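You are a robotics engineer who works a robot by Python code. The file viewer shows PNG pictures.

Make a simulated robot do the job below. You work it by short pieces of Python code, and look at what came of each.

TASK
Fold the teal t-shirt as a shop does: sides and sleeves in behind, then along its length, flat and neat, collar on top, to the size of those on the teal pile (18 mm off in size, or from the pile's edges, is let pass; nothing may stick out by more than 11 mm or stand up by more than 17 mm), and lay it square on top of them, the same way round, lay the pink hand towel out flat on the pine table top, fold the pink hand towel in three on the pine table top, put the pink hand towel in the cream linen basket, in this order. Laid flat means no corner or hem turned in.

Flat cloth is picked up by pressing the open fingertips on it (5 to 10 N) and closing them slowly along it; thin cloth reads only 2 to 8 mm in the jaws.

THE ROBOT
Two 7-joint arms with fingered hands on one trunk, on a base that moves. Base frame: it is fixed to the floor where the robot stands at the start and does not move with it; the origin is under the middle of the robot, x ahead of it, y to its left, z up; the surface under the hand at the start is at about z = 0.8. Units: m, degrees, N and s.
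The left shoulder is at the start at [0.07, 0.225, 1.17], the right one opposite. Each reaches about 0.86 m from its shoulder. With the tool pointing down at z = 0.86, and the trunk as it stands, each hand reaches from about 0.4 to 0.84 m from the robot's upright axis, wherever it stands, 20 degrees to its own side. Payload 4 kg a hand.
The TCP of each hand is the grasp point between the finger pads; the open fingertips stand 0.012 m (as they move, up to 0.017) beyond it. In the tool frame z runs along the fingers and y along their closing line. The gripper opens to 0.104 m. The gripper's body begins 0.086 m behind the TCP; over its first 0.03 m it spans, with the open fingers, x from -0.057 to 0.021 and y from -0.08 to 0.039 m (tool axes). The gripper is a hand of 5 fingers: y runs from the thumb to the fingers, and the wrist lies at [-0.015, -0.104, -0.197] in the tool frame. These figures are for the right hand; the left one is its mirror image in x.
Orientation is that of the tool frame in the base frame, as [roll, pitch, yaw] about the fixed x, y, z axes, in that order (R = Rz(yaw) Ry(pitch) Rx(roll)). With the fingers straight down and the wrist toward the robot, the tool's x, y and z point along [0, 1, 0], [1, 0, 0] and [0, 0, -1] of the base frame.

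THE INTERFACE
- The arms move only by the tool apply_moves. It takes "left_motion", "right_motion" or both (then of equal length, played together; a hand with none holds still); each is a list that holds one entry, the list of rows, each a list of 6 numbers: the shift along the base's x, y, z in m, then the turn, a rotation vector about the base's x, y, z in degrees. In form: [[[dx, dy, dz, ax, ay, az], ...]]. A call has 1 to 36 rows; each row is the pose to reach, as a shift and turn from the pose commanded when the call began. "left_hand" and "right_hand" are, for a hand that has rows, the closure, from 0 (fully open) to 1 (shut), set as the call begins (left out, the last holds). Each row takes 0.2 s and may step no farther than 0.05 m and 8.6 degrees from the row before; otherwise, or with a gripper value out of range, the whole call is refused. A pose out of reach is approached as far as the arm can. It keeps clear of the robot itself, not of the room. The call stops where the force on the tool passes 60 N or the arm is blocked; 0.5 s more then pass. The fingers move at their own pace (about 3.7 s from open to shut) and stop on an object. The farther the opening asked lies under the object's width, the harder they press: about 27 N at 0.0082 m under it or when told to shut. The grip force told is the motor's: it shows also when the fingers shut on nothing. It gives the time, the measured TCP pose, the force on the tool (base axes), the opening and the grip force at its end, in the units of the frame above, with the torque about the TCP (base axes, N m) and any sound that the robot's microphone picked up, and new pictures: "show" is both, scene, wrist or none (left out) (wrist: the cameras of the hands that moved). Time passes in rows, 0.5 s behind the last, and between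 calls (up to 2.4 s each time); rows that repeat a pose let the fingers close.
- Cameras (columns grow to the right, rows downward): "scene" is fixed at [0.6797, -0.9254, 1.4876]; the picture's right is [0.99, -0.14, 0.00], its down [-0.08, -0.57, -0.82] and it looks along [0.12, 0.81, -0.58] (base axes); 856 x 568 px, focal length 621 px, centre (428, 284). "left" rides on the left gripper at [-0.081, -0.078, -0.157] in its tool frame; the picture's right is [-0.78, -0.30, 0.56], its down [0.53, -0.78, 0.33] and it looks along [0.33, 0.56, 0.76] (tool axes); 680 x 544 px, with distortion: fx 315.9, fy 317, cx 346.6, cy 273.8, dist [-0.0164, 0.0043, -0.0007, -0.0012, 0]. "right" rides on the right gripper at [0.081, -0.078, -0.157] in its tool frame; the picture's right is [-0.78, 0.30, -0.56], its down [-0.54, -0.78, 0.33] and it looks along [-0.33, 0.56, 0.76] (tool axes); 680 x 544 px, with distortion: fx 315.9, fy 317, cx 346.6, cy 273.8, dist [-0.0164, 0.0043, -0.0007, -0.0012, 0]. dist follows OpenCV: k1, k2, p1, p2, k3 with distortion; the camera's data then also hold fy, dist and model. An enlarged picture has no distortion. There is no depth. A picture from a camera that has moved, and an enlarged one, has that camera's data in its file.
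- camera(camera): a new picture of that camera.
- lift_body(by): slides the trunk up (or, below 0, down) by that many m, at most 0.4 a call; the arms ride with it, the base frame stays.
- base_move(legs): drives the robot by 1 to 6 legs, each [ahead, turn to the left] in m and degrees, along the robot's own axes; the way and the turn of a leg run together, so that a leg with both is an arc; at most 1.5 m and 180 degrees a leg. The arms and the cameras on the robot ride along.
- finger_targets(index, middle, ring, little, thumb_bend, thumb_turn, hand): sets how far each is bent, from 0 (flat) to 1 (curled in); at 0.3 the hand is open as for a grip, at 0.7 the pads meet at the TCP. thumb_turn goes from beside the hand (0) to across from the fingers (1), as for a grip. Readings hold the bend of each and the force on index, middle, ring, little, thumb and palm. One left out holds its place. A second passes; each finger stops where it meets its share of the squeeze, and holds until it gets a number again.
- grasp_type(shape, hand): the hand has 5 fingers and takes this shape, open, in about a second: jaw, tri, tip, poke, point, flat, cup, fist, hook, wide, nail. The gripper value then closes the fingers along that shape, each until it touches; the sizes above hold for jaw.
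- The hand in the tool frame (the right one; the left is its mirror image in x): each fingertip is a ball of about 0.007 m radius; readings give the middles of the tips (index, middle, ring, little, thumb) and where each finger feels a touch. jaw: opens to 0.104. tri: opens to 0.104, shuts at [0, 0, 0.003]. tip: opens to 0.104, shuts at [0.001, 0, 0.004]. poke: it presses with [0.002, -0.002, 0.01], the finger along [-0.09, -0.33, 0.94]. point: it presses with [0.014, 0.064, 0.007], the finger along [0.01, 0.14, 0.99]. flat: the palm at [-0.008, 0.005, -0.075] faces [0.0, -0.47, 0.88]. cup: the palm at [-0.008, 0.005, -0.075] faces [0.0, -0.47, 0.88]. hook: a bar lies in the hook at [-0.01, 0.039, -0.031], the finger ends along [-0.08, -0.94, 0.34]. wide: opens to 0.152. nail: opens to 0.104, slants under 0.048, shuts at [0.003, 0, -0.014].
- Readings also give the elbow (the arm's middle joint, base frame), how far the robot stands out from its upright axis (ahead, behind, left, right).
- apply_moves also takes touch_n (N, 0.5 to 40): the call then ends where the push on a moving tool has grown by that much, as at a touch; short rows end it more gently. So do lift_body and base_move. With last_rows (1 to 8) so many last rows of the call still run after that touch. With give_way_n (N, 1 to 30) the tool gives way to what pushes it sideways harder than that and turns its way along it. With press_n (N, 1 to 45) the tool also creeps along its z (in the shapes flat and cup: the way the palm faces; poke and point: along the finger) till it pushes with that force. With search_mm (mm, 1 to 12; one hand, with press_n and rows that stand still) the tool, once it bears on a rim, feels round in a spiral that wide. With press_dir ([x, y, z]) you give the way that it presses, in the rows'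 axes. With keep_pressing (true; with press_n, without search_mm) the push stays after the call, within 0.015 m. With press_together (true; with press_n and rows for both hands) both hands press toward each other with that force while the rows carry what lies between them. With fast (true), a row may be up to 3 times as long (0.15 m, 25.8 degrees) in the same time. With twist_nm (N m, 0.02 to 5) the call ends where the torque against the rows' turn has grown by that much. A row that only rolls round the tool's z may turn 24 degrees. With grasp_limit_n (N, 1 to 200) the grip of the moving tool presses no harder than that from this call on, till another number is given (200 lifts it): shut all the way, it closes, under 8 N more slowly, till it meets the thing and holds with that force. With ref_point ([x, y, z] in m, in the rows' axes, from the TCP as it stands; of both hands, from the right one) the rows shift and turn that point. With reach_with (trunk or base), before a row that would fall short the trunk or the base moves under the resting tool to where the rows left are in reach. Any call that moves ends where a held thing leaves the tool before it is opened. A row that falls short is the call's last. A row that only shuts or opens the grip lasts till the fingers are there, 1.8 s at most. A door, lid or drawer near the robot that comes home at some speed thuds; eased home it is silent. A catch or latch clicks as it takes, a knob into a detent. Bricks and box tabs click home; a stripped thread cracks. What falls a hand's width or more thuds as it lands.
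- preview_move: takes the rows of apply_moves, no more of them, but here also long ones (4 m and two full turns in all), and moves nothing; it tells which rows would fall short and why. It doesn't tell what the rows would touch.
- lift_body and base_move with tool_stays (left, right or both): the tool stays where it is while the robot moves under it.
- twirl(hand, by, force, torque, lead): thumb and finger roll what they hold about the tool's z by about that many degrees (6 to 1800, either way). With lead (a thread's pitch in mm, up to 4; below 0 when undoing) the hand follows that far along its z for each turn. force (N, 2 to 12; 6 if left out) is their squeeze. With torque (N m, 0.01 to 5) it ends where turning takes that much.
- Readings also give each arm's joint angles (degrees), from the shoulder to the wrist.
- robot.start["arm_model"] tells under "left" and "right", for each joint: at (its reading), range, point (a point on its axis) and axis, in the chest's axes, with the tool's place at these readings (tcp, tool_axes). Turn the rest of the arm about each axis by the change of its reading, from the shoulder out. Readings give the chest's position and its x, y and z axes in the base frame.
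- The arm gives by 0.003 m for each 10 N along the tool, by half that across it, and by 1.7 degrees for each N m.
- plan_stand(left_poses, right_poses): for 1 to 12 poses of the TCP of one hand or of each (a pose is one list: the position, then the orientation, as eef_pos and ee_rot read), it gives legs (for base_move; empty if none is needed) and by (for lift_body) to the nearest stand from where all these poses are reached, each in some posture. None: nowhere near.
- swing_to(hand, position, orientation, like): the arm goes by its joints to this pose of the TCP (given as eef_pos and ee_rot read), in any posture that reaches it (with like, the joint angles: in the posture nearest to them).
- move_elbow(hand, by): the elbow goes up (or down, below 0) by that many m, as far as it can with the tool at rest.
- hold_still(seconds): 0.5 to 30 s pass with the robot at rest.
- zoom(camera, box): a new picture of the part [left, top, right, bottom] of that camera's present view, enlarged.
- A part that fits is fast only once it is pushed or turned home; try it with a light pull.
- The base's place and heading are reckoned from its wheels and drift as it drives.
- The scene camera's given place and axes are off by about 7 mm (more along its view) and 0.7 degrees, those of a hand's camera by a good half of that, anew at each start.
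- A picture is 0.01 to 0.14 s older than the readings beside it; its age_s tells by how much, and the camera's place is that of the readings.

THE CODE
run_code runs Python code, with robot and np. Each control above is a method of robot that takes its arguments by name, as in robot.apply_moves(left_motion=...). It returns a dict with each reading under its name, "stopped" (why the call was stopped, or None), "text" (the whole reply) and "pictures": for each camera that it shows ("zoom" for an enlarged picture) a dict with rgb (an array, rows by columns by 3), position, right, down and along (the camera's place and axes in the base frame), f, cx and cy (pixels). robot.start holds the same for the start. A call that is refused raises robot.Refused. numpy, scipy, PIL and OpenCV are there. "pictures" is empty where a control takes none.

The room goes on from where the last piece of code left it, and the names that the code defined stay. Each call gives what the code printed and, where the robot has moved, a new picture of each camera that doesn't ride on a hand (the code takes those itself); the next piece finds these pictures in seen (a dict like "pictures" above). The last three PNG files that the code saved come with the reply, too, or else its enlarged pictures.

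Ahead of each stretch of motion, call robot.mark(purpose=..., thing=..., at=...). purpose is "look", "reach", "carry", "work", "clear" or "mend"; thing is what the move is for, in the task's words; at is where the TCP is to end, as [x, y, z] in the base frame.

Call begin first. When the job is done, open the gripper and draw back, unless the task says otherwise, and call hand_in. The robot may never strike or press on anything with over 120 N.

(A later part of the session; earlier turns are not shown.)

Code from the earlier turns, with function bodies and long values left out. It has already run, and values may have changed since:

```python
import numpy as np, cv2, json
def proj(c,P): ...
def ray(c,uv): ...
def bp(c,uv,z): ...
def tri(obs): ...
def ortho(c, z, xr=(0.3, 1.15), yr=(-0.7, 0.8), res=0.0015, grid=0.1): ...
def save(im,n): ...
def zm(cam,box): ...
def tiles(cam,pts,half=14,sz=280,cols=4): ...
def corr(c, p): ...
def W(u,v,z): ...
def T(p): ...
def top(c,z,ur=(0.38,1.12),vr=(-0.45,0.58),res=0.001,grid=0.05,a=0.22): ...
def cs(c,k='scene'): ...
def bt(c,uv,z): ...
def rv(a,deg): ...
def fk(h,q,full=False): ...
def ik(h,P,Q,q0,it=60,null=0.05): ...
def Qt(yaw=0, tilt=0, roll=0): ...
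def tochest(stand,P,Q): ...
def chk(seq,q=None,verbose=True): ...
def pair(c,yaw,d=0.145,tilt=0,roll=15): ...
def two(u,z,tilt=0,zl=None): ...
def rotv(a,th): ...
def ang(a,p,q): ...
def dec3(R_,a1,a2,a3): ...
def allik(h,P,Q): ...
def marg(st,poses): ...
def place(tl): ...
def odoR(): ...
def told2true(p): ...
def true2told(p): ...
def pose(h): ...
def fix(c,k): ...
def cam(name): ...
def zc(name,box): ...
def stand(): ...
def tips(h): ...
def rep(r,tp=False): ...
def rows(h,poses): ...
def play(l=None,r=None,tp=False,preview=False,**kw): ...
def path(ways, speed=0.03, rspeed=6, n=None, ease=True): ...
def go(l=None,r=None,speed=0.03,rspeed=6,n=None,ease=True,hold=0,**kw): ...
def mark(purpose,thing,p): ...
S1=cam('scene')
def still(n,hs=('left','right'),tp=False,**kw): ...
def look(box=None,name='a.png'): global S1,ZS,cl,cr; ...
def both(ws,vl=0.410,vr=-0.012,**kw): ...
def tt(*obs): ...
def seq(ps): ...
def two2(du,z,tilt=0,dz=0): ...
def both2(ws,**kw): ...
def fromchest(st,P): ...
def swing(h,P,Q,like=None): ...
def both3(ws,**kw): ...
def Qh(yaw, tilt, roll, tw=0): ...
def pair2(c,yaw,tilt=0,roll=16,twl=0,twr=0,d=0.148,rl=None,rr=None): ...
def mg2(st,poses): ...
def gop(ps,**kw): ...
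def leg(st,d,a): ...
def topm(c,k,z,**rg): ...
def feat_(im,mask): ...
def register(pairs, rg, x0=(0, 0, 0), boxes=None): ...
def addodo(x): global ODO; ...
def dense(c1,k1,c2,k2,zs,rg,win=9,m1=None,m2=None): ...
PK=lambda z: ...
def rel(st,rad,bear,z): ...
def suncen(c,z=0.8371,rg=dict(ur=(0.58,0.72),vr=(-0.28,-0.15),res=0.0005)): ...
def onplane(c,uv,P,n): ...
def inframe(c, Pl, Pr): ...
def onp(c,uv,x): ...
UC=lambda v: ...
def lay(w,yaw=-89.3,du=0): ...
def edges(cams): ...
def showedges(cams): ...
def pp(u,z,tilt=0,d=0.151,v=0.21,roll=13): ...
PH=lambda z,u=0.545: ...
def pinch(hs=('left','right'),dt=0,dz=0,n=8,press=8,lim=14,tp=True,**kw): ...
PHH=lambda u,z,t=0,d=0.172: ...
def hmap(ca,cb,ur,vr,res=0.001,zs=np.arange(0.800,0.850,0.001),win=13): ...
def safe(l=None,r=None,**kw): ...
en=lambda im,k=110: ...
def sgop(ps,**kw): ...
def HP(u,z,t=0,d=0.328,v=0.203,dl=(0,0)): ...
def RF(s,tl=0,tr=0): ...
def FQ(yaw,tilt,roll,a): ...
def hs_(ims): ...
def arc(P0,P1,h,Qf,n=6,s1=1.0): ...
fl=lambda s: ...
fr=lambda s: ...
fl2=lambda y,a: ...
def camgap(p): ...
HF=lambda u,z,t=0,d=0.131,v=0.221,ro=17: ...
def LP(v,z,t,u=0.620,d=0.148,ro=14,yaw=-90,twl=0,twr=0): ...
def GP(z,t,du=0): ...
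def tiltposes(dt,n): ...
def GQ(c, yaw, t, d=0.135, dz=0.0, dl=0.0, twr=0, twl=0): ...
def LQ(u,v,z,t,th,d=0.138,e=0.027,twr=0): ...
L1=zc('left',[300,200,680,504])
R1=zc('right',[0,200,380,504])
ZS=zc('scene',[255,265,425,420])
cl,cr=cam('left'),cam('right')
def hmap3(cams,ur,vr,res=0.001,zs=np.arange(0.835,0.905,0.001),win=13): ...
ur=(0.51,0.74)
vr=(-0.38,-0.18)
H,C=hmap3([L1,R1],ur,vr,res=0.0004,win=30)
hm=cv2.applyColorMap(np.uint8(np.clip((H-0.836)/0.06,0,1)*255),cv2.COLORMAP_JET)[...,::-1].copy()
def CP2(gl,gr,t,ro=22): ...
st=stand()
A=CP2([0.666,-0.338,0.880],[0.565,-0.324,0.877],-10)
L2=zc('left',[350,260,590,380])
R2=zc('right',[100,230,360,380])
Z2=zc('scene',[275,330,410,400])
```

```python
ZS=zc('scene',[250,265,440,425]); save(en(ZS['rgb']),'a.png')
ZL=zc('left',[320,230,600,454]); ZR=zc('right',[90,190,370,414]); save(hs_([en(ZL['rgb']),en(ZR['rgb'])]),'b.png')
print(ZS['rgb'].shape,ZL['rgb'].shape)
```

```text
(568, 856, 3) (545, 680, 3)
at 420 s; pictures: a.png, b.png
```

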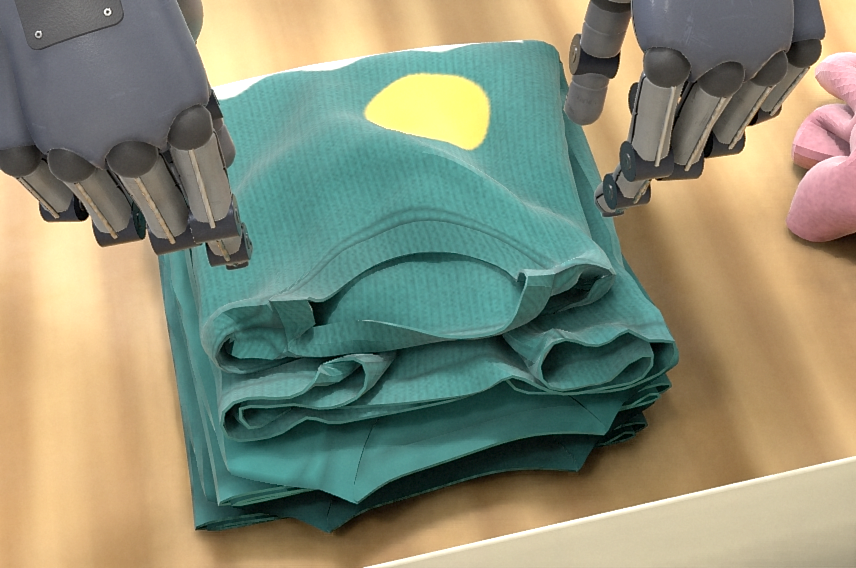

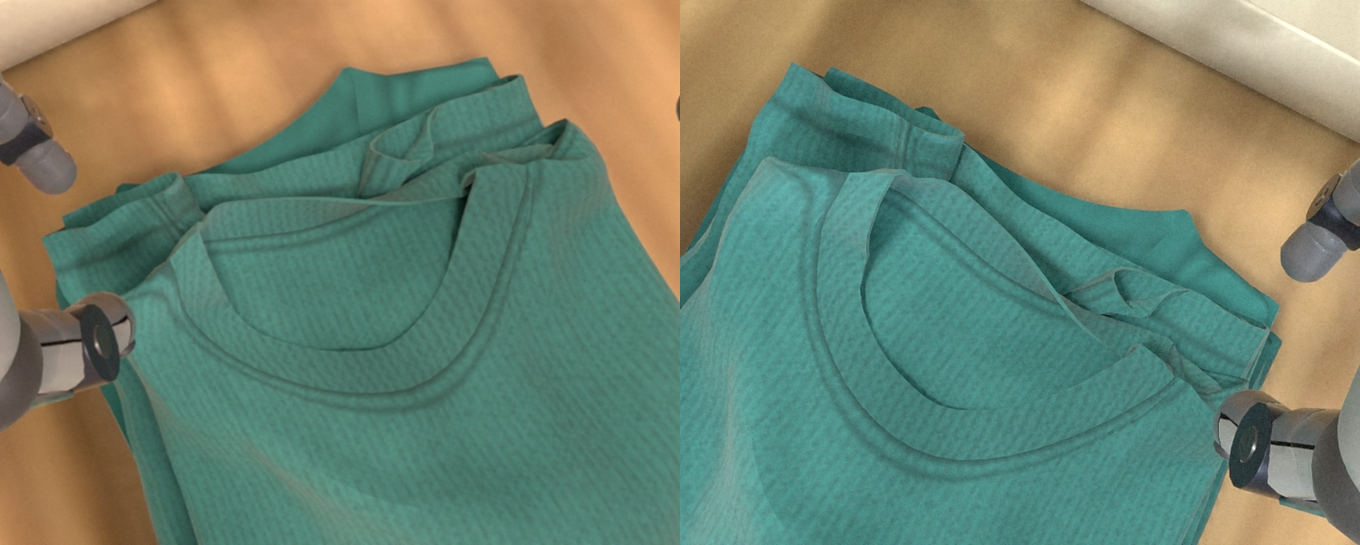

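```python
print('L hem loop top mid'); tt((ZS,(590,336)),(ZR,(180,105)))
print('L hem seam end'); tt((ZS,(537,352)),(ZR,(283,133)),(ZL,(183,177)))
print('L hem corner'); tt((ZS,(675,345)),(ZR,(112,64)),(ZL,(43,237)))
print('R hem corner'); tt((ZS,(222,415)),(ZR,(590,330)),(ZL,(521,77)))
print('R hem loop'); tt((ZS,(393,353)),(ZR,(385,292)),(ZL,(370,140)))
print('L tip'); tt((ZS,(522,270)),(ZR,(213,174)),(ZL,(203,222)))
print('R tip'); tt((ZS,(268,301)),(ZR,(460,343)),(ZL,(478,166)))
print('collar front mid');tt((ZS,(420,254)),(ZR,(245,398)),(ZL,(348,350)))
for t in (-10,):
    p=CP2((0.666,-0.338,0.880),(0.565,-0.324,0.877),t); print(camgap(p),mg2(stand(),p))
for t in (-20,-30,-35):
    p=CP2((0.682,-0.368,0.862),(0.566,-0.370,0.862),t); print(t,camgap(p),mg2(stand(),p))
```

```text
L hem loop top mid
[ 0.684  -0.3594  0.8759] [[5.0, -3.0], [7.7, 3.4]]
L hem seam end
[ 0.6572 -0.3645  0.8761] [[-2.7, 2.0], [-8.2, -0.7], [1.7, -3.2]]
L hem corner
[ 0.7158 -0.3651  0.8654] [[-1.5, 0.6], [0.9, -2.4], [-0.5, 2.6]]
R hem corner
[ 0.5332 -0.3506  0.8639] [[2.0, 2.0], [-5.2, -1.8], [8.9, -2.7]]
R hem loop
[ 0.6    -0.3418  0.8744] [[-8.9, -3.8], [18.2, -24.3], [-3.2, 27.8]]
L tip
[ 0.6586 -0.3416  0.9014] [[-0.3, 0.3], [2.2, -5.2], [2.3, 4.8]]
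R tip
[ 0.5683 -0.3253  0.8934] [[26.8, 2.3], [13.2, 6.6], [23.1, -2.7]]
collar front mid
[ 0.6276 -0.2876  0.8729] [[4.7, 3.0], [-7.1, -10.1], [19.5, 3.7]]
0.07210613635240379 [59, 29]
-20 0.08569366757975541 [41, 39]
-30 0.08569366757975541 [28, 41]
-35 0.08569366757975541 [18, 42]
at 420 s; pictures: none, as the robot has not moved
```

```python
gl=np.array((0.664,-0.339,0.886)); gr=np.array((0.563,-0.325,0.881))
p1=CP2(gl+[0.003,0,0.03],gr+[-0.002,0,0.03],-5); p2=CP2(gl,gr,-3)
print(mg2(stand(),p2),camgap(p2))
mark('reach','teal t-shirt collar',p2['right'][0])
sgop([p1,p2],speed=0.02,tp=True)
look([250,265,440,425]); save(en(ZS['rgb']),'b.png')
```

```text
[61, 25] 0.07221699868916909
t 422.0 stopped None stand [  0.204   0.041 -53.57    1.203]
  l [ 0.6646 -0.3388  0.8882] y [-0.01 -1.   -0.05] z [-0.37  0.05 -0.93] F [0.2, 0.6, 1.1] w 0.0297 g 0.1 ff [0.0, 0.0, 0.1, 0.0, 0.0, 0.0] q [ 45  35 -40  84  75 -70  -2]
    tips [[0.6629, -0.361, 0.8835], [0.69, -0.3373, 0.9287], [0.7079, -0.3343, 0.9304], [0.7209, -0.3341, 0.9327], [0.664, -0.3157, 0.8864]]
  r [ 0.562  -0.3247  0.8842] y [ 0.   -1.   -0.06] z [ 0.38  0.05 -0.92] F [-0.7, -0.2, -0.2] w 0.0314 g 0.0 ff [0.1, 0.0, 0.1, 0.0, 0.0, 0.1] q [  81    7 -105  101   40  -89  147]
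    tips [[0.5638, -0.3474, 0.8794], [0.5373, -0.3236, 0.9253], [0.5174, -0.3198, 0.9266], [0.5045, -0.3195, 0.9287], [0.5632, -0.3009, 0.8831]]
  > left joints allow a turn about the tool's z of: [80.0, -160.0]
  > right joints allow a turn about the tool's z of: [60.0, -360.0]
at 422 s; pictures: scene, a.png, b.png
```

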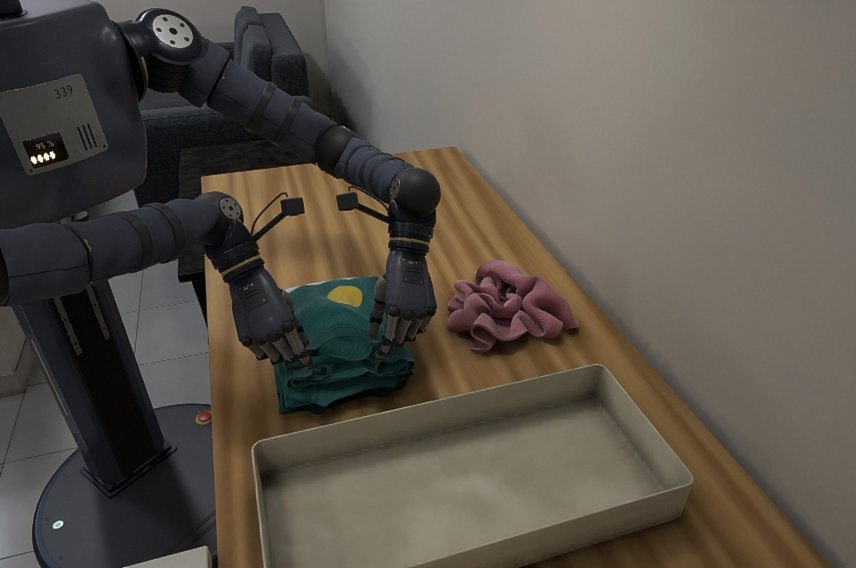

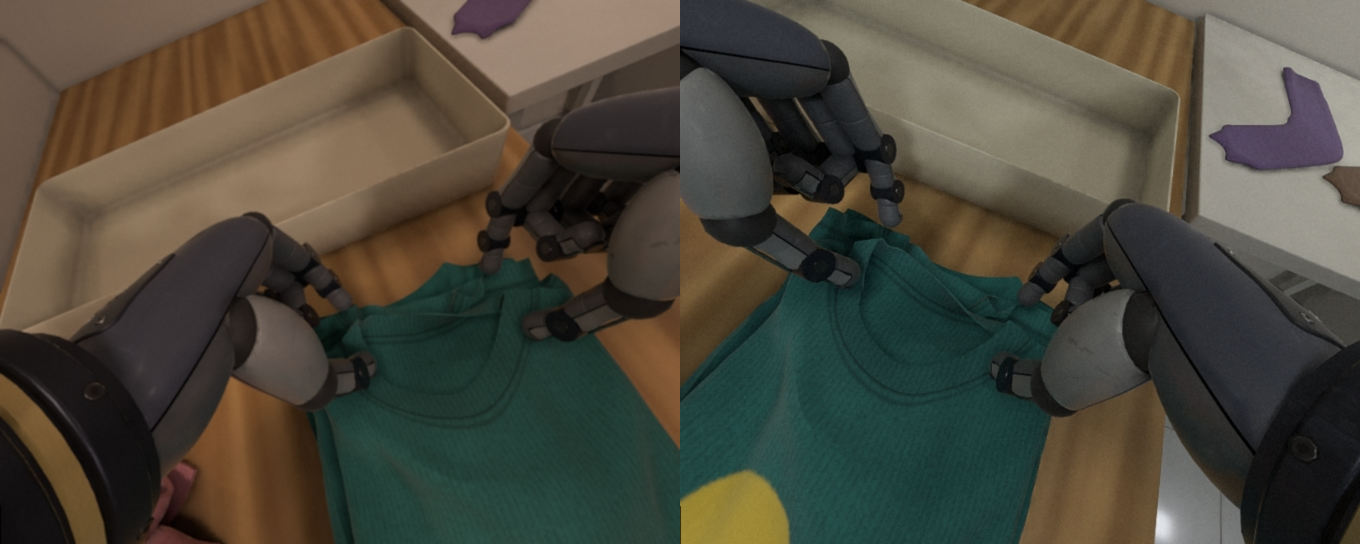

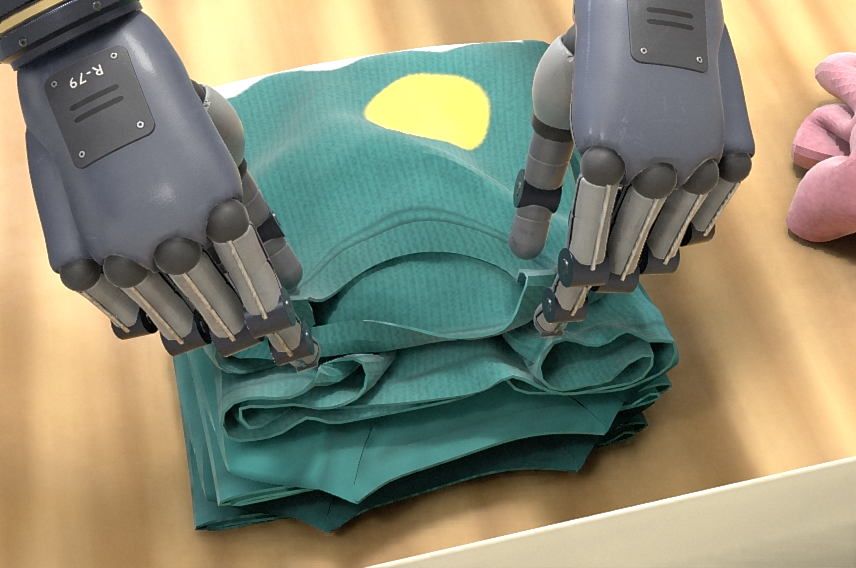

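```python
still(2,left_hand=1,right_hand=1,grasp_limit_n=10,tp=True)
look([250,265,440,425]); save(en(ZS['rgb']),'b.png')
```

```text
t 424.5 stopped None stand [  0.204   0.041 -53.57    1.203]
  l [ 0.665  -0.3388  0.8883] y [-0.   -1.   -0.05] z [-0.37  0.05 -0.93] F [0.1, 0.8, 1.1] w 0.0 g 10.1 ff [0.0, 0.0, 0.1, 0.1, 0.0, 0.0] q [ 45  35 -40  84  75 -70  -2]
    tips [[0.6583, -0.3401, 0.8858], [0.6935, -0.3371, 0.9355], [0.7102, -0.335, 0.9365], [0.7226, -0.3348, 0.9373], [0.6667, -0.334, 0.8844]]
  r [ 0.5621 -0.3248  0.8841] y [ 0.   -1.   -0.06] z [ 0.38  0.06 -0.92] F [-0.5, 0.0, 0.2] w 0.0 g 10.5 ff [0.0, 0.1, 0.1, 0.0, 0.1, 0.0] q [  81    7 -105  101   40  -88  147]
    tips [[0.566, -0.3289, 0.8808], [0.534, -0.3243, 0.9317], [0.5155, -0.3207, 0.9325], [0.5031, -0.3195, 0.9333], [0.5635, -0.3176, 0.8823]]
  > left joints allow a turn about the tool's z of: [80.0, -160.0]
  > right joints allow a turn about the tool's z of: [60.0, -360.0]
at 425 s; pictures: scene, a.png, b.png
```

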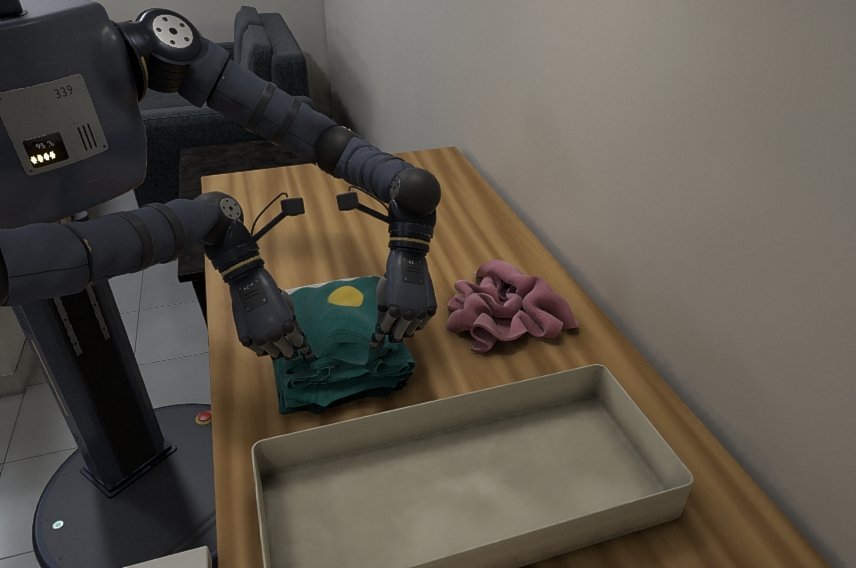

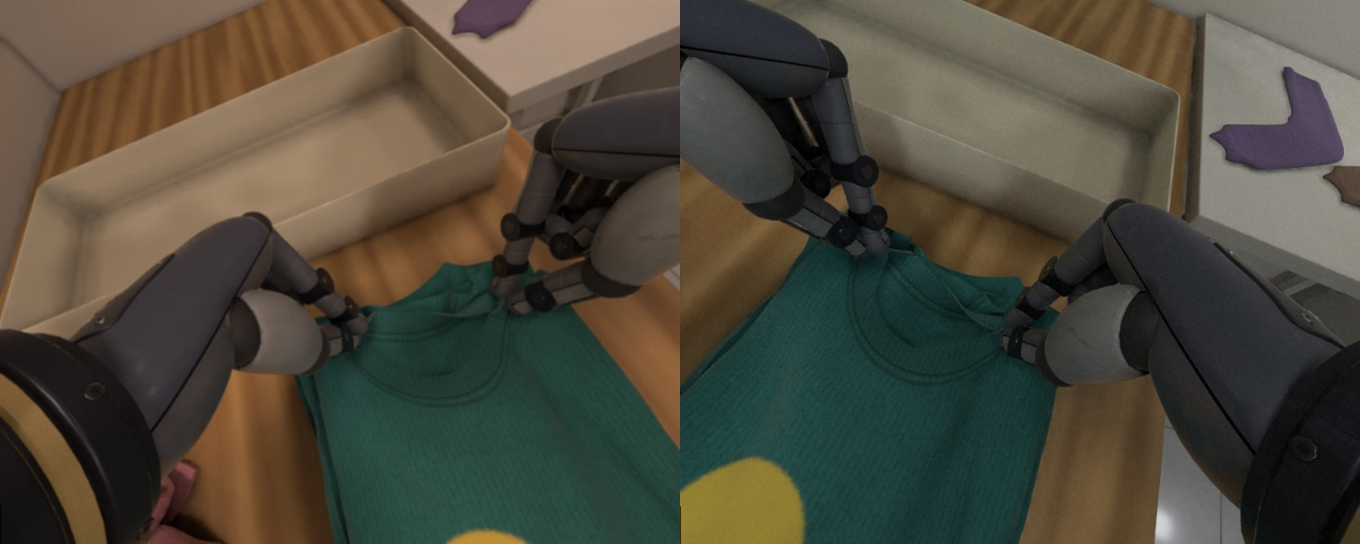

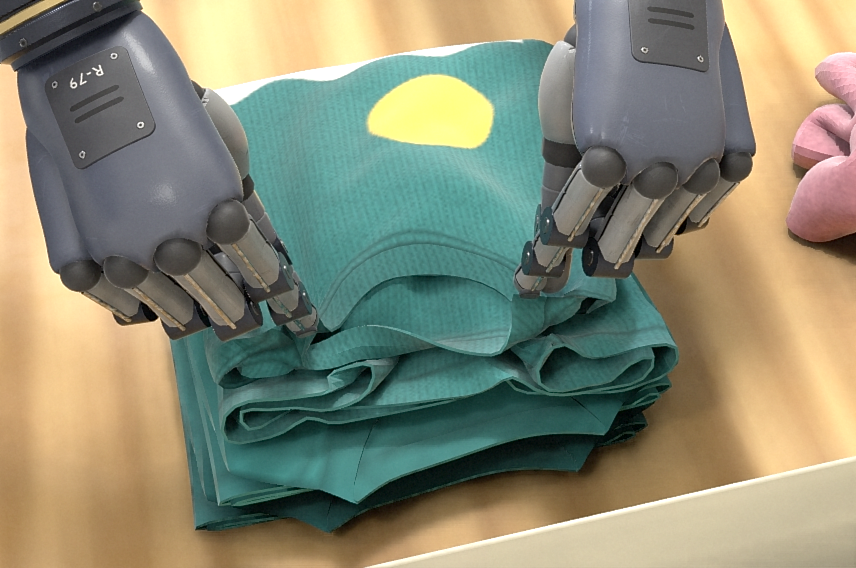

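```python
pA=CP2((0.674,-0.350,0.886),(0.568,-0.344,0.883),-12); pB=CP2((0.683,-0.364,0.878),(0.571,-0.362,0.877),-24)
mark('work','teal t-shirt: draw the collar end flat',pB['right'][0])
sgop([pA,pB],speed=0.008,rspeed=4,tp=True)
look([250,265,440,425]); save(en(ZS['rgb']),'b.png')
```

```text
t 427.5 stopped None stand [  0.204   0.041 -53.57    1.202]
  l [ 0.6842 -0.365   0.8811] y [ 0.   -0.91 -0.41] z [-0.38  0.37 -0.85] F [1.3, -1.5, 3.8] w 0.0 g 3.0 ff [0.0, 0.0, 0.0, 0.0, 0.0, 0.0] q [ 61  21 -49  55  72 -86  -2]
    tips [[0.6813, -0.3665, 0.8769], [0.7129, -0.3818, 0.9256], [0.7303, -0.3791, 0.9271], [0.7436, -0.3784, 0.9286], [0.6874, -0.3581, 0.8791]]
  r [ 0.5696 -0.3627  0.8794] y [-0.   -0.92 -0.4 ] z [ 0.37  0.37 -0.85] F [-1.8, 2.0, -0.9] w 0.0 g 10.3 ff [0.0, 0.1, 0.0, 0.0, 0.0, 0.0] q [ 79  16 -97  92  57 -72 131]
    tips [[0.5734, -0.3654, 0.8749], [0.5408, -0.3823, 0.9269], [0.5212, -0.3792, 0.928], [0.5081, -0.3781, 0.9299], [0.5709, -0.3553, 0.8802]]
  > left joints allow a turn about the tool's z of: [30.0, -100.0]
  > right joints allow a turn about the tool's z of: [90.0, -360.0]
at 428 s; pictures: scene, a.png, b.png
```

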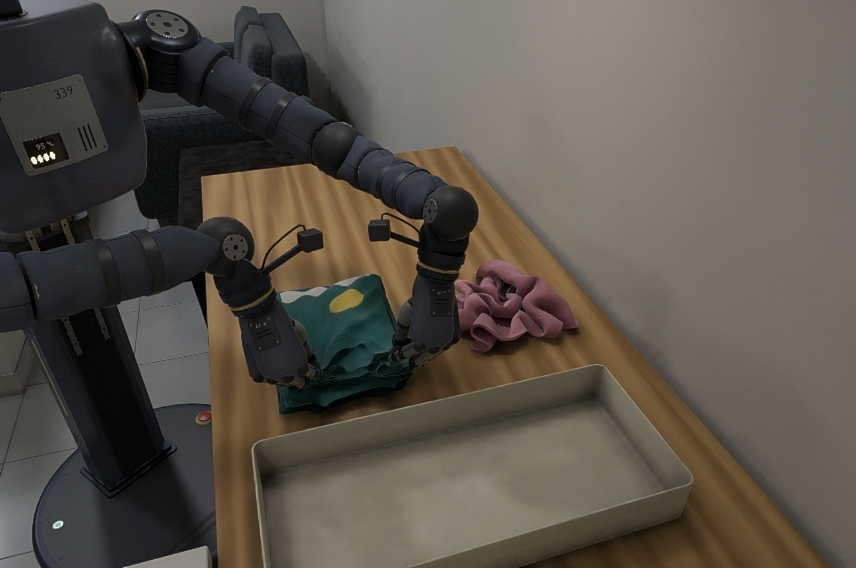

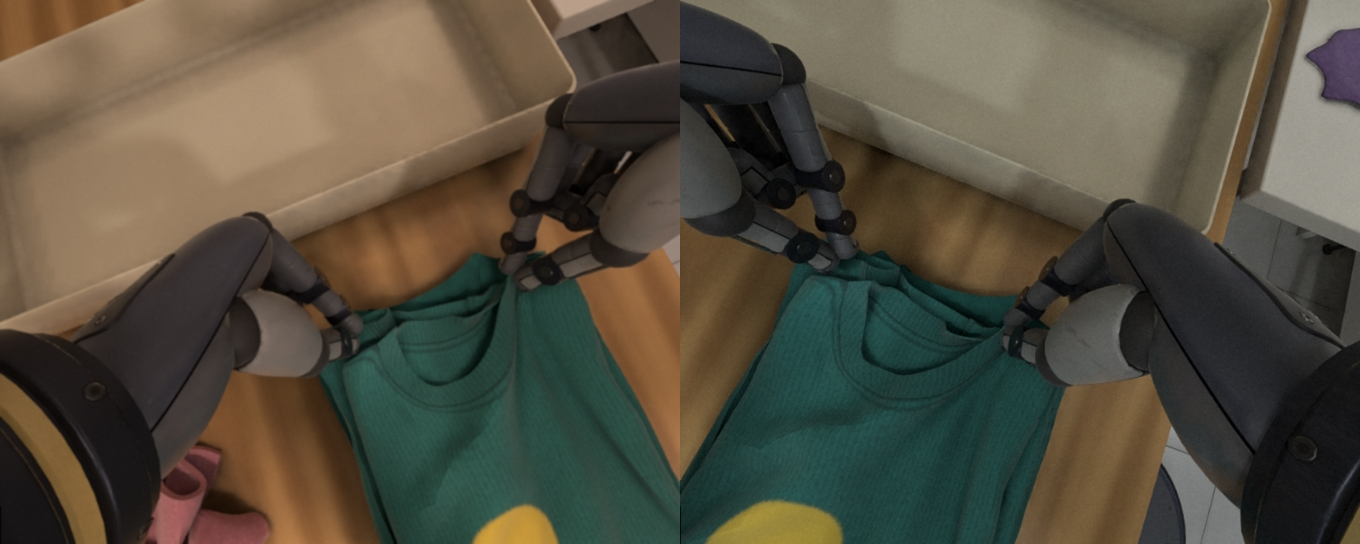

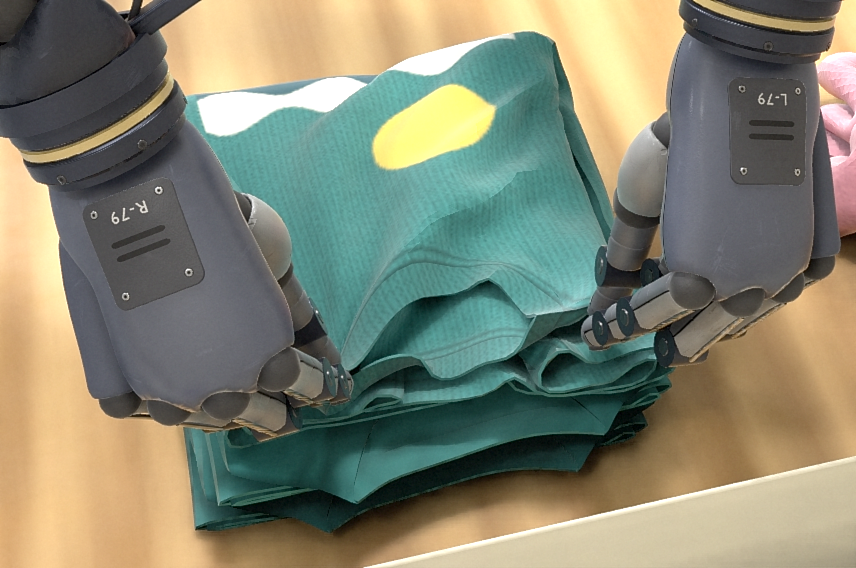

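```python
ZL=zc('left',[320,230,600,454]); ZR=zc('right',[90,190,370,414]); save(hs_([en(ZL['rgb']),en(ZR['rgb'])]),'a.png')
save(hs_([en(top(S1,0.865,ur=(0.48,0.78),vr=(-0.42,-0.08),res=0.0005)),en(top(cr,0.865,ur=(0.48,0.78),vr=(-0.42,-0.08),res=0.0005))]),'c.png')
```

```text
at 428 s; pictures: a.png, c.png
```

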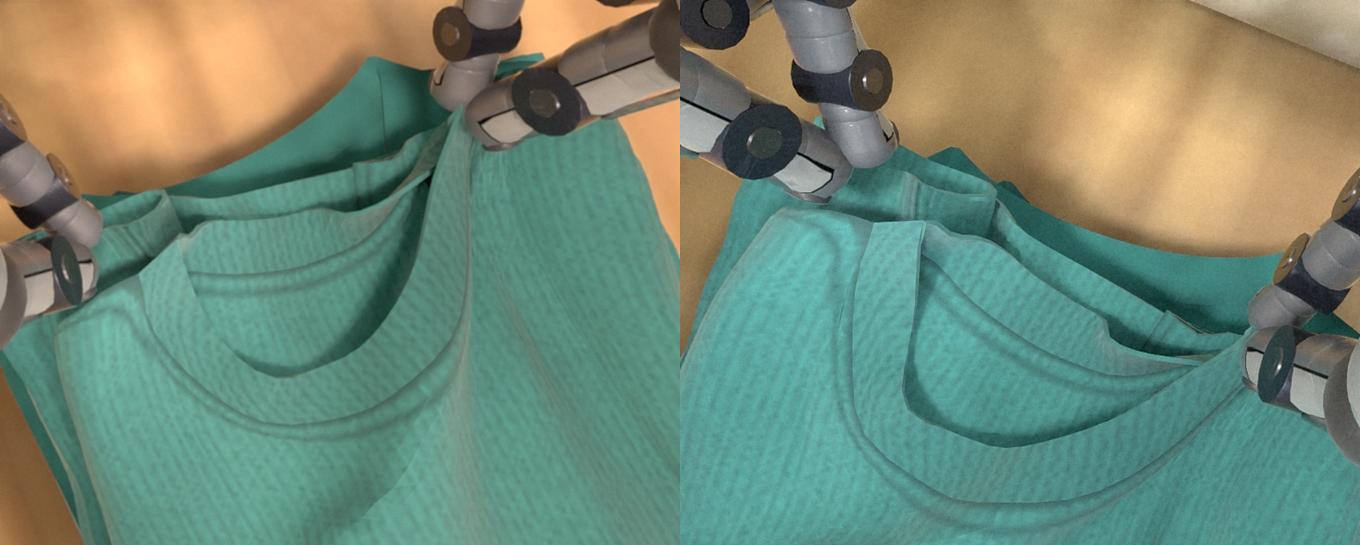

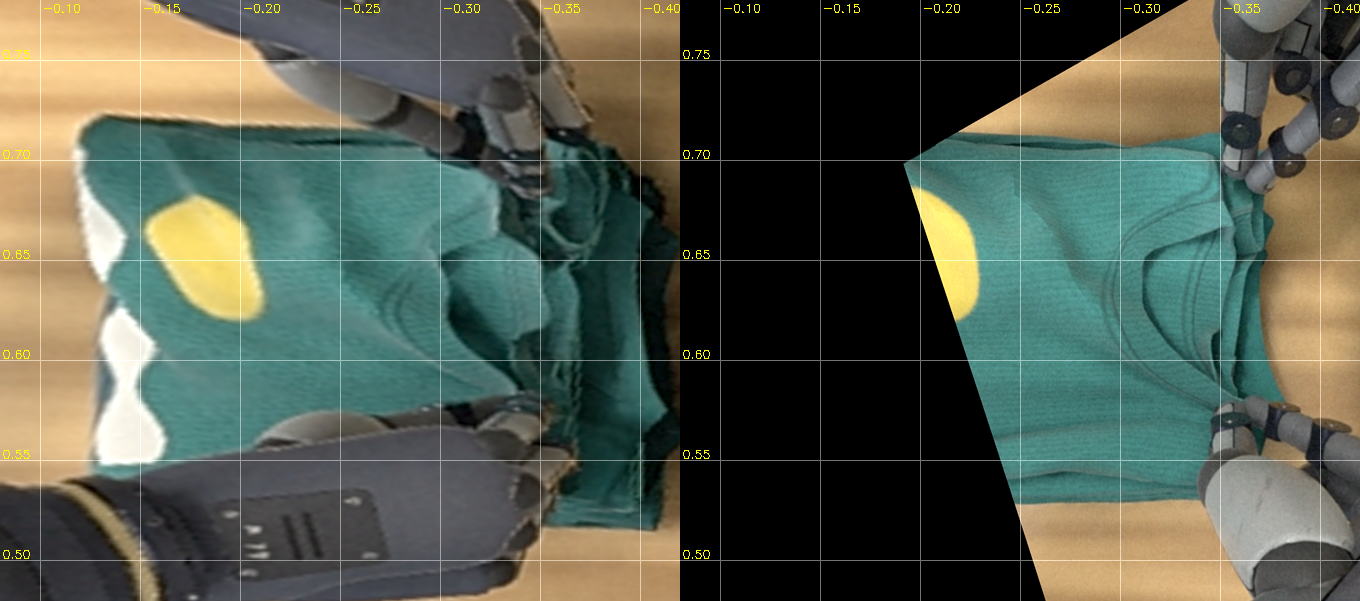

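```python
print('L tip inner'); tt((ZS,(535,317)),(ZR,(245,222)),(ZL,(179,237)))
print('L tip outer'); tt((ZR,(193,222)),(ZL,(140,272)))
print('L shoulder'); tt((ZR,(103,208)),(ZL,(60,315)))
print('L hem seam end'); tt((ZR,(315,185)),(ZL,(163,190)))
print('collar front'); tt((ZR,(228,405)),(ZL,(235,352)))
print(tips('left'),tips('right'))
```

```text
L tip inner
[ 0.6596 -0.3572  0.8882] [[-0.4, 1.7], [-4.1, -4.4], [4.6, 2.6]]
L tip outer
[ 0.6726 -0.3526  0.8801] [[1.4, -2.4], [0.9, 2.4]]
L shoulder
[ 0.6965 -0.3484  0.8737] [[3.2, -5.7], [2.0, 5.6]]
L hem seam end
[ 0.6581 -0.3713  0.8581] [[-0.6, 1.2], [-0.4, -1.2]]
collar front
[ 0.6556 -0.3162  0.8547] [[8.8, -21.5], [10.5, 19.0]]
[[ 0.68129339 -0.36654208  0.87688529]
 [ 0.71293987 -0.38182262  0.9255756 ]
 [ 0.73031423 -0.37914159  0.92705331]
 [ 0.74359459 -0.37835196  0.92857269]
 [ 0.68738785 -0.35809271  0.87909112]] [[ 0.5734279  -0.36543398  0.87485504]
 [ 0.54084265 -0.38225405  0.92691949]
 [ 0.52117932 -0.37923846  0.92802826]
 [ 0.50813927 -0.37810354  0.92994639]
 [ 0.57094096 -0.3553059   0.88015477]]
at 428 s; pictures: none, as the robot has not moved
```

```python
R_=pose('right')
def Lp(g,t,ro=20):
    Q=Qh(-90,t,ro); return (np.array(g)-Q@np.array([0,0,0.003]),Q)
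w=[Lp((0.684,-0.364,0.900),-20),Lp((0.683,-0.352,0.903),-12),Lp((0.682,-0.346,0.894),-8)]
w2=[Lp((0.682,-0.346,0.875),-6)]
print([camgap({'left':x,'right':R_}) for x in w+w2])
mark('mend','teal t-shirt: left shoulder',w2[0][0])
safe(l=w,n=7,left_hand=0.68)
safe(l=w2,speed=0.008,tp=True)
look([250,265,440,425]); save(en(ZS['rgb']),'b.png')
ZL=zc('left',[280,230,560,454]); ZR=zc('right',[90,190,370,414]); save(hs_([en(ZL['rgb']),en(ZR['rgb'])]),'a.png')
```

```text
[0.08045839864877509, 0.09250182829385893, 0.10128756135910594, 0.10596560468479682]
t 429.4 stopped None stand [  0.204   0.041 -53.57    1.202]
  l [ 0.6833 -0.3461  0.8964] y [-0.   -0.99 -0.14] z [-0.34  0.13 -0.93] F [1.9, -2.2, 1.5] w 0.0322 g 0.0 ff [0.0, 0.0, 0.0, 0.0, 0.1, 0.0] q [ 51  33 -44  77  75 -75  -2]
  r [ 0.5696 -0.3625  0.8795] y [-0.   -0.92 -0.4 ] z [ 0.37  0.37 -0.85] F [-1.7, 2.6, -0.8] w 0.0 g 9.7 ff [0.1, 0.0, 0.0, 0.0, 0.1, 0.0] q [ 79  16 -97  92  57 -72 131]
  > left joints allow a turn about the tool's z of: [60.0, -140.0]
t 430.9 stopped None stand [  0.204   0.041 -53.57    1.202]
  l [ 0.6831 -0.3467  0.8775] y [ 0.01 -0.99 -0.1 ] z [-0.34  0.09 -0.94] F [0.7, 0.1, 2.0] w 0.0322 g 0.0 ff [0.1, 0.0, 0.0, 0.0, 0.0, 0.0] q [ 48  33 -43  78  74 -71  -4]
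    tips [[0.6823, -0.37, 0.8713], [0.7077, -0.3479, 0.919], [0.7258, -0.3436, 0.9211], [0.7379, -0.3425, 0.9244], [0.6821, -0.3218, 0.8772]]
  r [ 0.5695 -0.3625  0.8795] y [-0.   -0.92 -0.4 ] z [ 0.37  0.37 -0.85] F [-2.0, 2.4, -0.8] w 0.0 g 10.2 ff [0.1, 0.0, 0.0, 0.1, 0.0, 0.1] q [ 79  16 -97  92  57 -72 131]
    tips [[0.5734, -0.3652, 0.875], [0.5408, -0.382, 0.927], [0.5211, -0.379, 0.9281], [0.5081, -0.3779, 0.93], [0.5702, -0.3548, 0.8796]]
  > left joints allow a turn about the tool's z of: [60.0, -150.0]
at 431 s; pictures: scene, b.png, a.png
```

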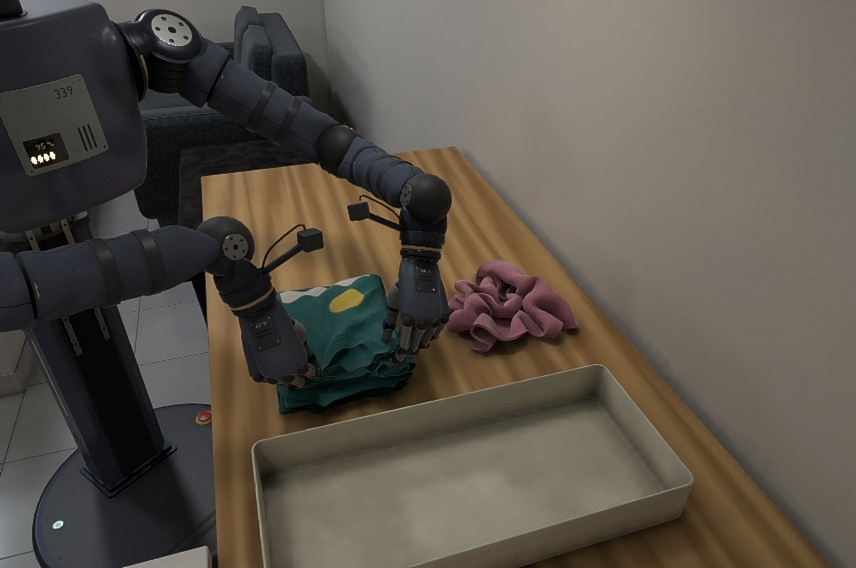

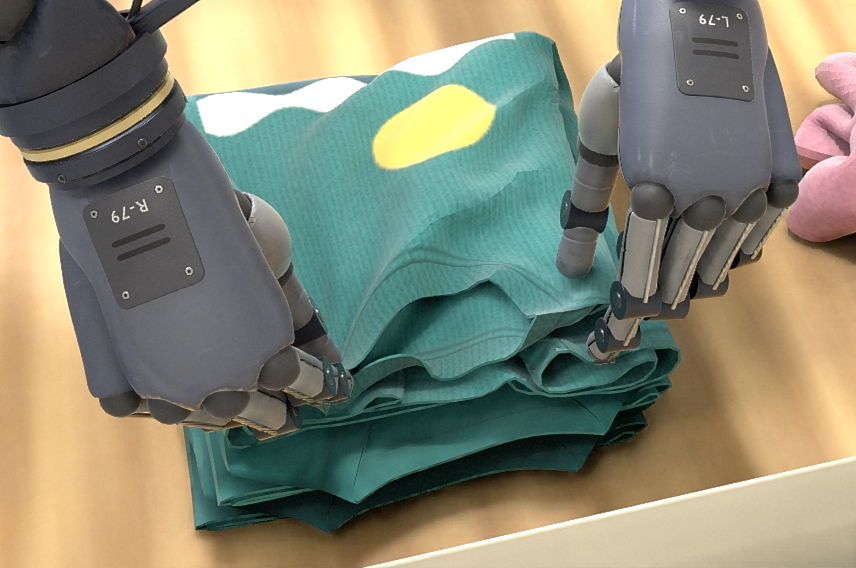

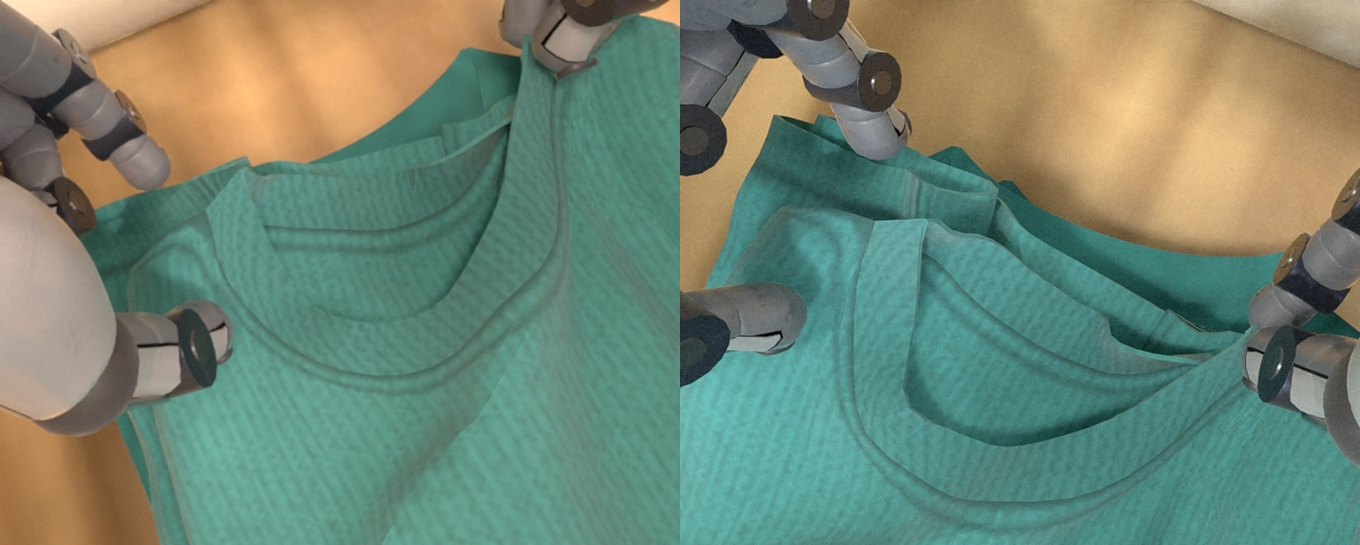

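```python
print('L tip inner'); tt((ZS,(535,317)),(ZR,(245,222)),(ZL,(245,167)))
print('L tip outer'); tt((ZR,(193,222)),(ZL,(206,209)))
print('L shoulder'); tt((ZR,(103,208)),(ZL,(131,262)))
print('L hem seam end'); tt((ZR,(315,185)),(ZL,(246,157)))
print('L hem seam end S'); tt((ZR,(315,185)),(ZL,(246,157)),(ZS,(533,372)))
print('L hem corner'); tt((ZR,(95,115)),(ZS,(679,350)))
for n,c in (('S',ZS),('R',ZR),('L',ZL)):
    print(n,[np.round(proj(c,W(t)),0).tolist() for t in tips('left')[[0,4]]],[np.round(proj(c,W(t)),0).tolist() for t in tips('right')[[0,4]]])
```

```text
L tip inner
[ 0.6597 -0.3556  0.8871] [[-1.1, 1.3], [-3.8, 1.0], [-0.4, -1.3]]
L tip outer
[ 0.673  -0.3515  0.8799] [[-0.0, -0.1], [0.1, 0.0]]
L shoulder
[ 0.696  -0.347   0.8757] [[-1.1, -1.9], [1.8, 0.8]]
L hem seam end
[ 0.6585 -0.3709  0.8559] [[1.1, 2.4], [-2.2, -1.0]]
L hem seam end S
[ 0.6564 -0.3678  0.8675] [[-10.0, 8.7], [3.2, -9.3], [2.1, 3.5]]
L hem corner
[ 0.7169 -0.3667  0.8631] [[-4.6, -0.9], [-1.7, 1.7]]
Traceback (most recent call last):
  File "code176", line 8, in <module>
    print(n,[np.round(proj(c,W(t)),0).tolist() for t in tips('left')[[0,4]]],[np.round(proj(c,W(t)),0).tolist() for t in tips('right')[[0,4]]])
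                             ~^^^
TypeError: W() missing 2 required positional arguments: 'v' and 'z'
at 431 s; pictures: none, as the robot has not moved
```

```python
safe(l=[Lp((0.682,-0.346,0.869),3)],n=3)
safe(l=[Lp((0.682,-0.351,0.869),0)],n=8,ease=False,left_hand=1,grasp_limit_n=18,tp=True)
look([250,265,440,425]); save(en(ZS['rgb']),'b.png')
ZL=zc('left',[280,230,560,454]); ZR=zc('right',[90,190,370,414]); save(hs_([en(ZL['rgb']),en(ZR['rgb'])]),'a.png')
```

```text
t 432.0 stopped None stand [  0.204   0.041 -53.57    1.202]
  l [ 0.6825 -0.3457  0.8725] y [-0.   -1.    0.05] z [-0.34 -0.05 -0.94] F [-0.1, -1.5, 3.0] w 0.0322 g 0.0 ff [0.0, 0.0, 0.1, 0.0, 0.1, 0.0] q [ 42  36 -39  82  76 -63  -9]
  r [ 0.5697 -0.3628  0.8792] y [-0.   -0.92 -0.4 ] z [ 0.37  0.37 -0.85] F [-1.6, 2.3, -0.9] w 0.0 g 9.9 ff [0.0, 0.0, 0.1, 0.0, 0.0, 0.1] q [ 79  16 -97  92  57 -72 131]
  > left joints allow a turn about the tool's z of: [70.0, -170.0]
t 434.1 stopped None stand [  0.204   0.041 -53.57    1.202]
  l [ 0.6833 -0.351   0.8718] y [-0. -1.  0.] z [-0.35 -0.   -0.94] F [0.8, -0.2, 1.2] w 0.0 g 17.9 ff [0.0, 0.1, 0.0, 0.0, 0.0, 0.0] q [ 45  34 -41  79  76 -66  -8]
    tips [[0.6801, -0.3541, 0.8687], [0.7093, -0.3476, 0.916], [0.7267, -0.3445, 0.918], [0.74, -0.3428, 0.9202], [0.6854, -0.347, 0.8688]]
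  r [ 0.5697 -0.3627  0.8793] y [-0.   -0.92 -0.4 ] z [ 0.37  0.37 -0.85] F [-1.7, 2.4, -0.9] w 0.0 g 10.0 ff [0.1, 0.0, 0.1, 0.0, 0.0, 0.0] q [ 79  16 -97  92  57 -72 131]
    tips [[0.5735, -0.3655, 0.8748], [0.5409, -0.3823, 0.9268], [0.5213, -0.3793, 0.9279], [0.5082, -0.3781, 0.9298], [0.5704, -0.355, 0.8794]]
  > left joints allow a turn about the tool's z of: [70.0, -160.0]
at 434 s; pictures: scene, b.png, a.png
```

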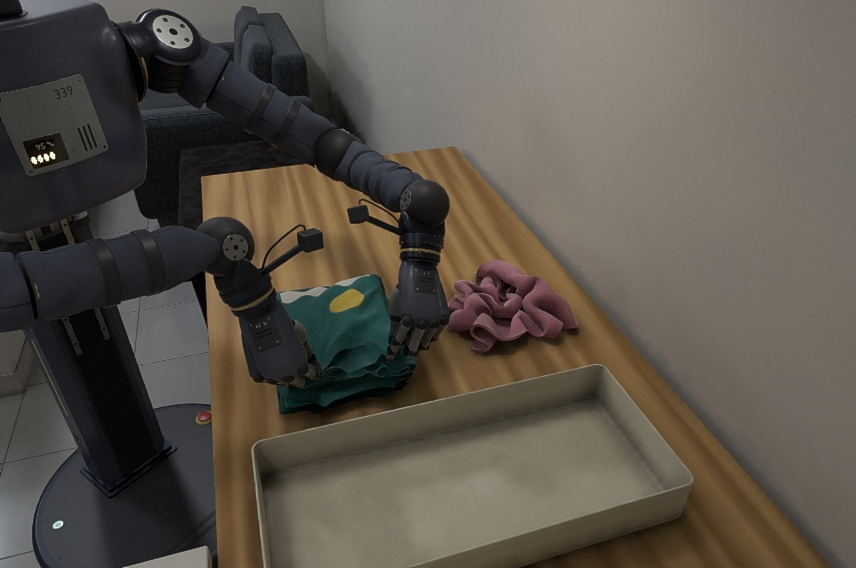

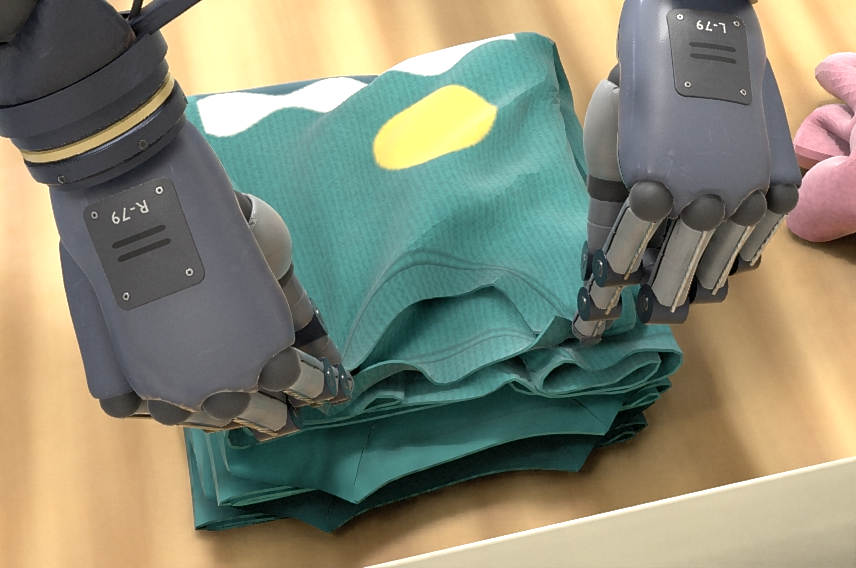

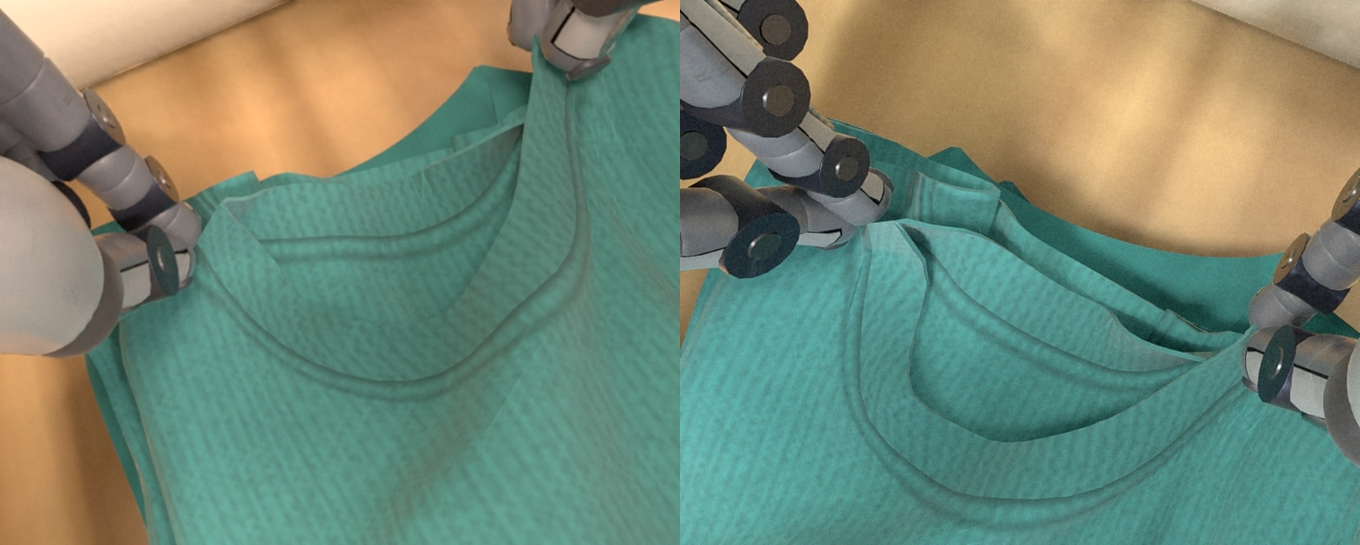

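```python
w=[Lp((0.687,-0.359,0.876),-8),Lp((0.694,-0.370,0.874),-20)]
mark('work','teal t-shirt: draw the left shoulder flat',w[-1][0])
safe(l=w,speed=0.006,rspeed=4,tp=True)
look([250,265,440,425]); save(en(ZS['rgb']),'b.png')
ZL=zc('left',[280,230,560,454]); ZR=zc('right',[90,190,370,414]); save(hs_([en(ZL['rgb']),en(ZR['rgb'])]),'a.png')
```

```text
t 436.2 stopped None stand [  0.204   0.041 -53.57    1.202]
  l [ 0.695  -0.3709  0.8764] y [-0.   -0.94 -0.35] z [-0.34  0.32 -0.88] F [1.1, -1.4, 2.9] w 0.0 g 3.4 ff [0.0, 0.0, 0.0, 0.0, 0.0, 0.1] q [ 61  22 -49  56  72 -83  -5]
    tips [[0.6905, -0.3717, 0.873], [0.721, -0.3834, 0.9199], [0.7397, -0.3809, 0.9237], [0.7519, -0.3805, 0.9258], [0.6958, -0.3631, 0.8765]]
  r [ 0.5697 -0.3627  0.8792] y [-0.   -0.92 -0.4 ] z [ 0.37  0.37 -0.85] F [-1.5, 2.3, -1.1] w 0.0 g 10.7 ff [0.1, 0.0, 0.0, 0.0, 0.0, 0.0] q [ 79  16 -97  92  57 -72 131]
    tips [[0.5735, -0.3655, 0.8747], [0.5409, -0.3823, 0.9267], [0.5213, -0.3793, 0.9278], [0.5082, -0.3781, 0.9297], [0.5704, -0.355, 0.8793]]
  > left joints allow a turn about the tool's z of: [30.0, -100.0]
at 438 s; pictures: scene, b.png, a.png
```

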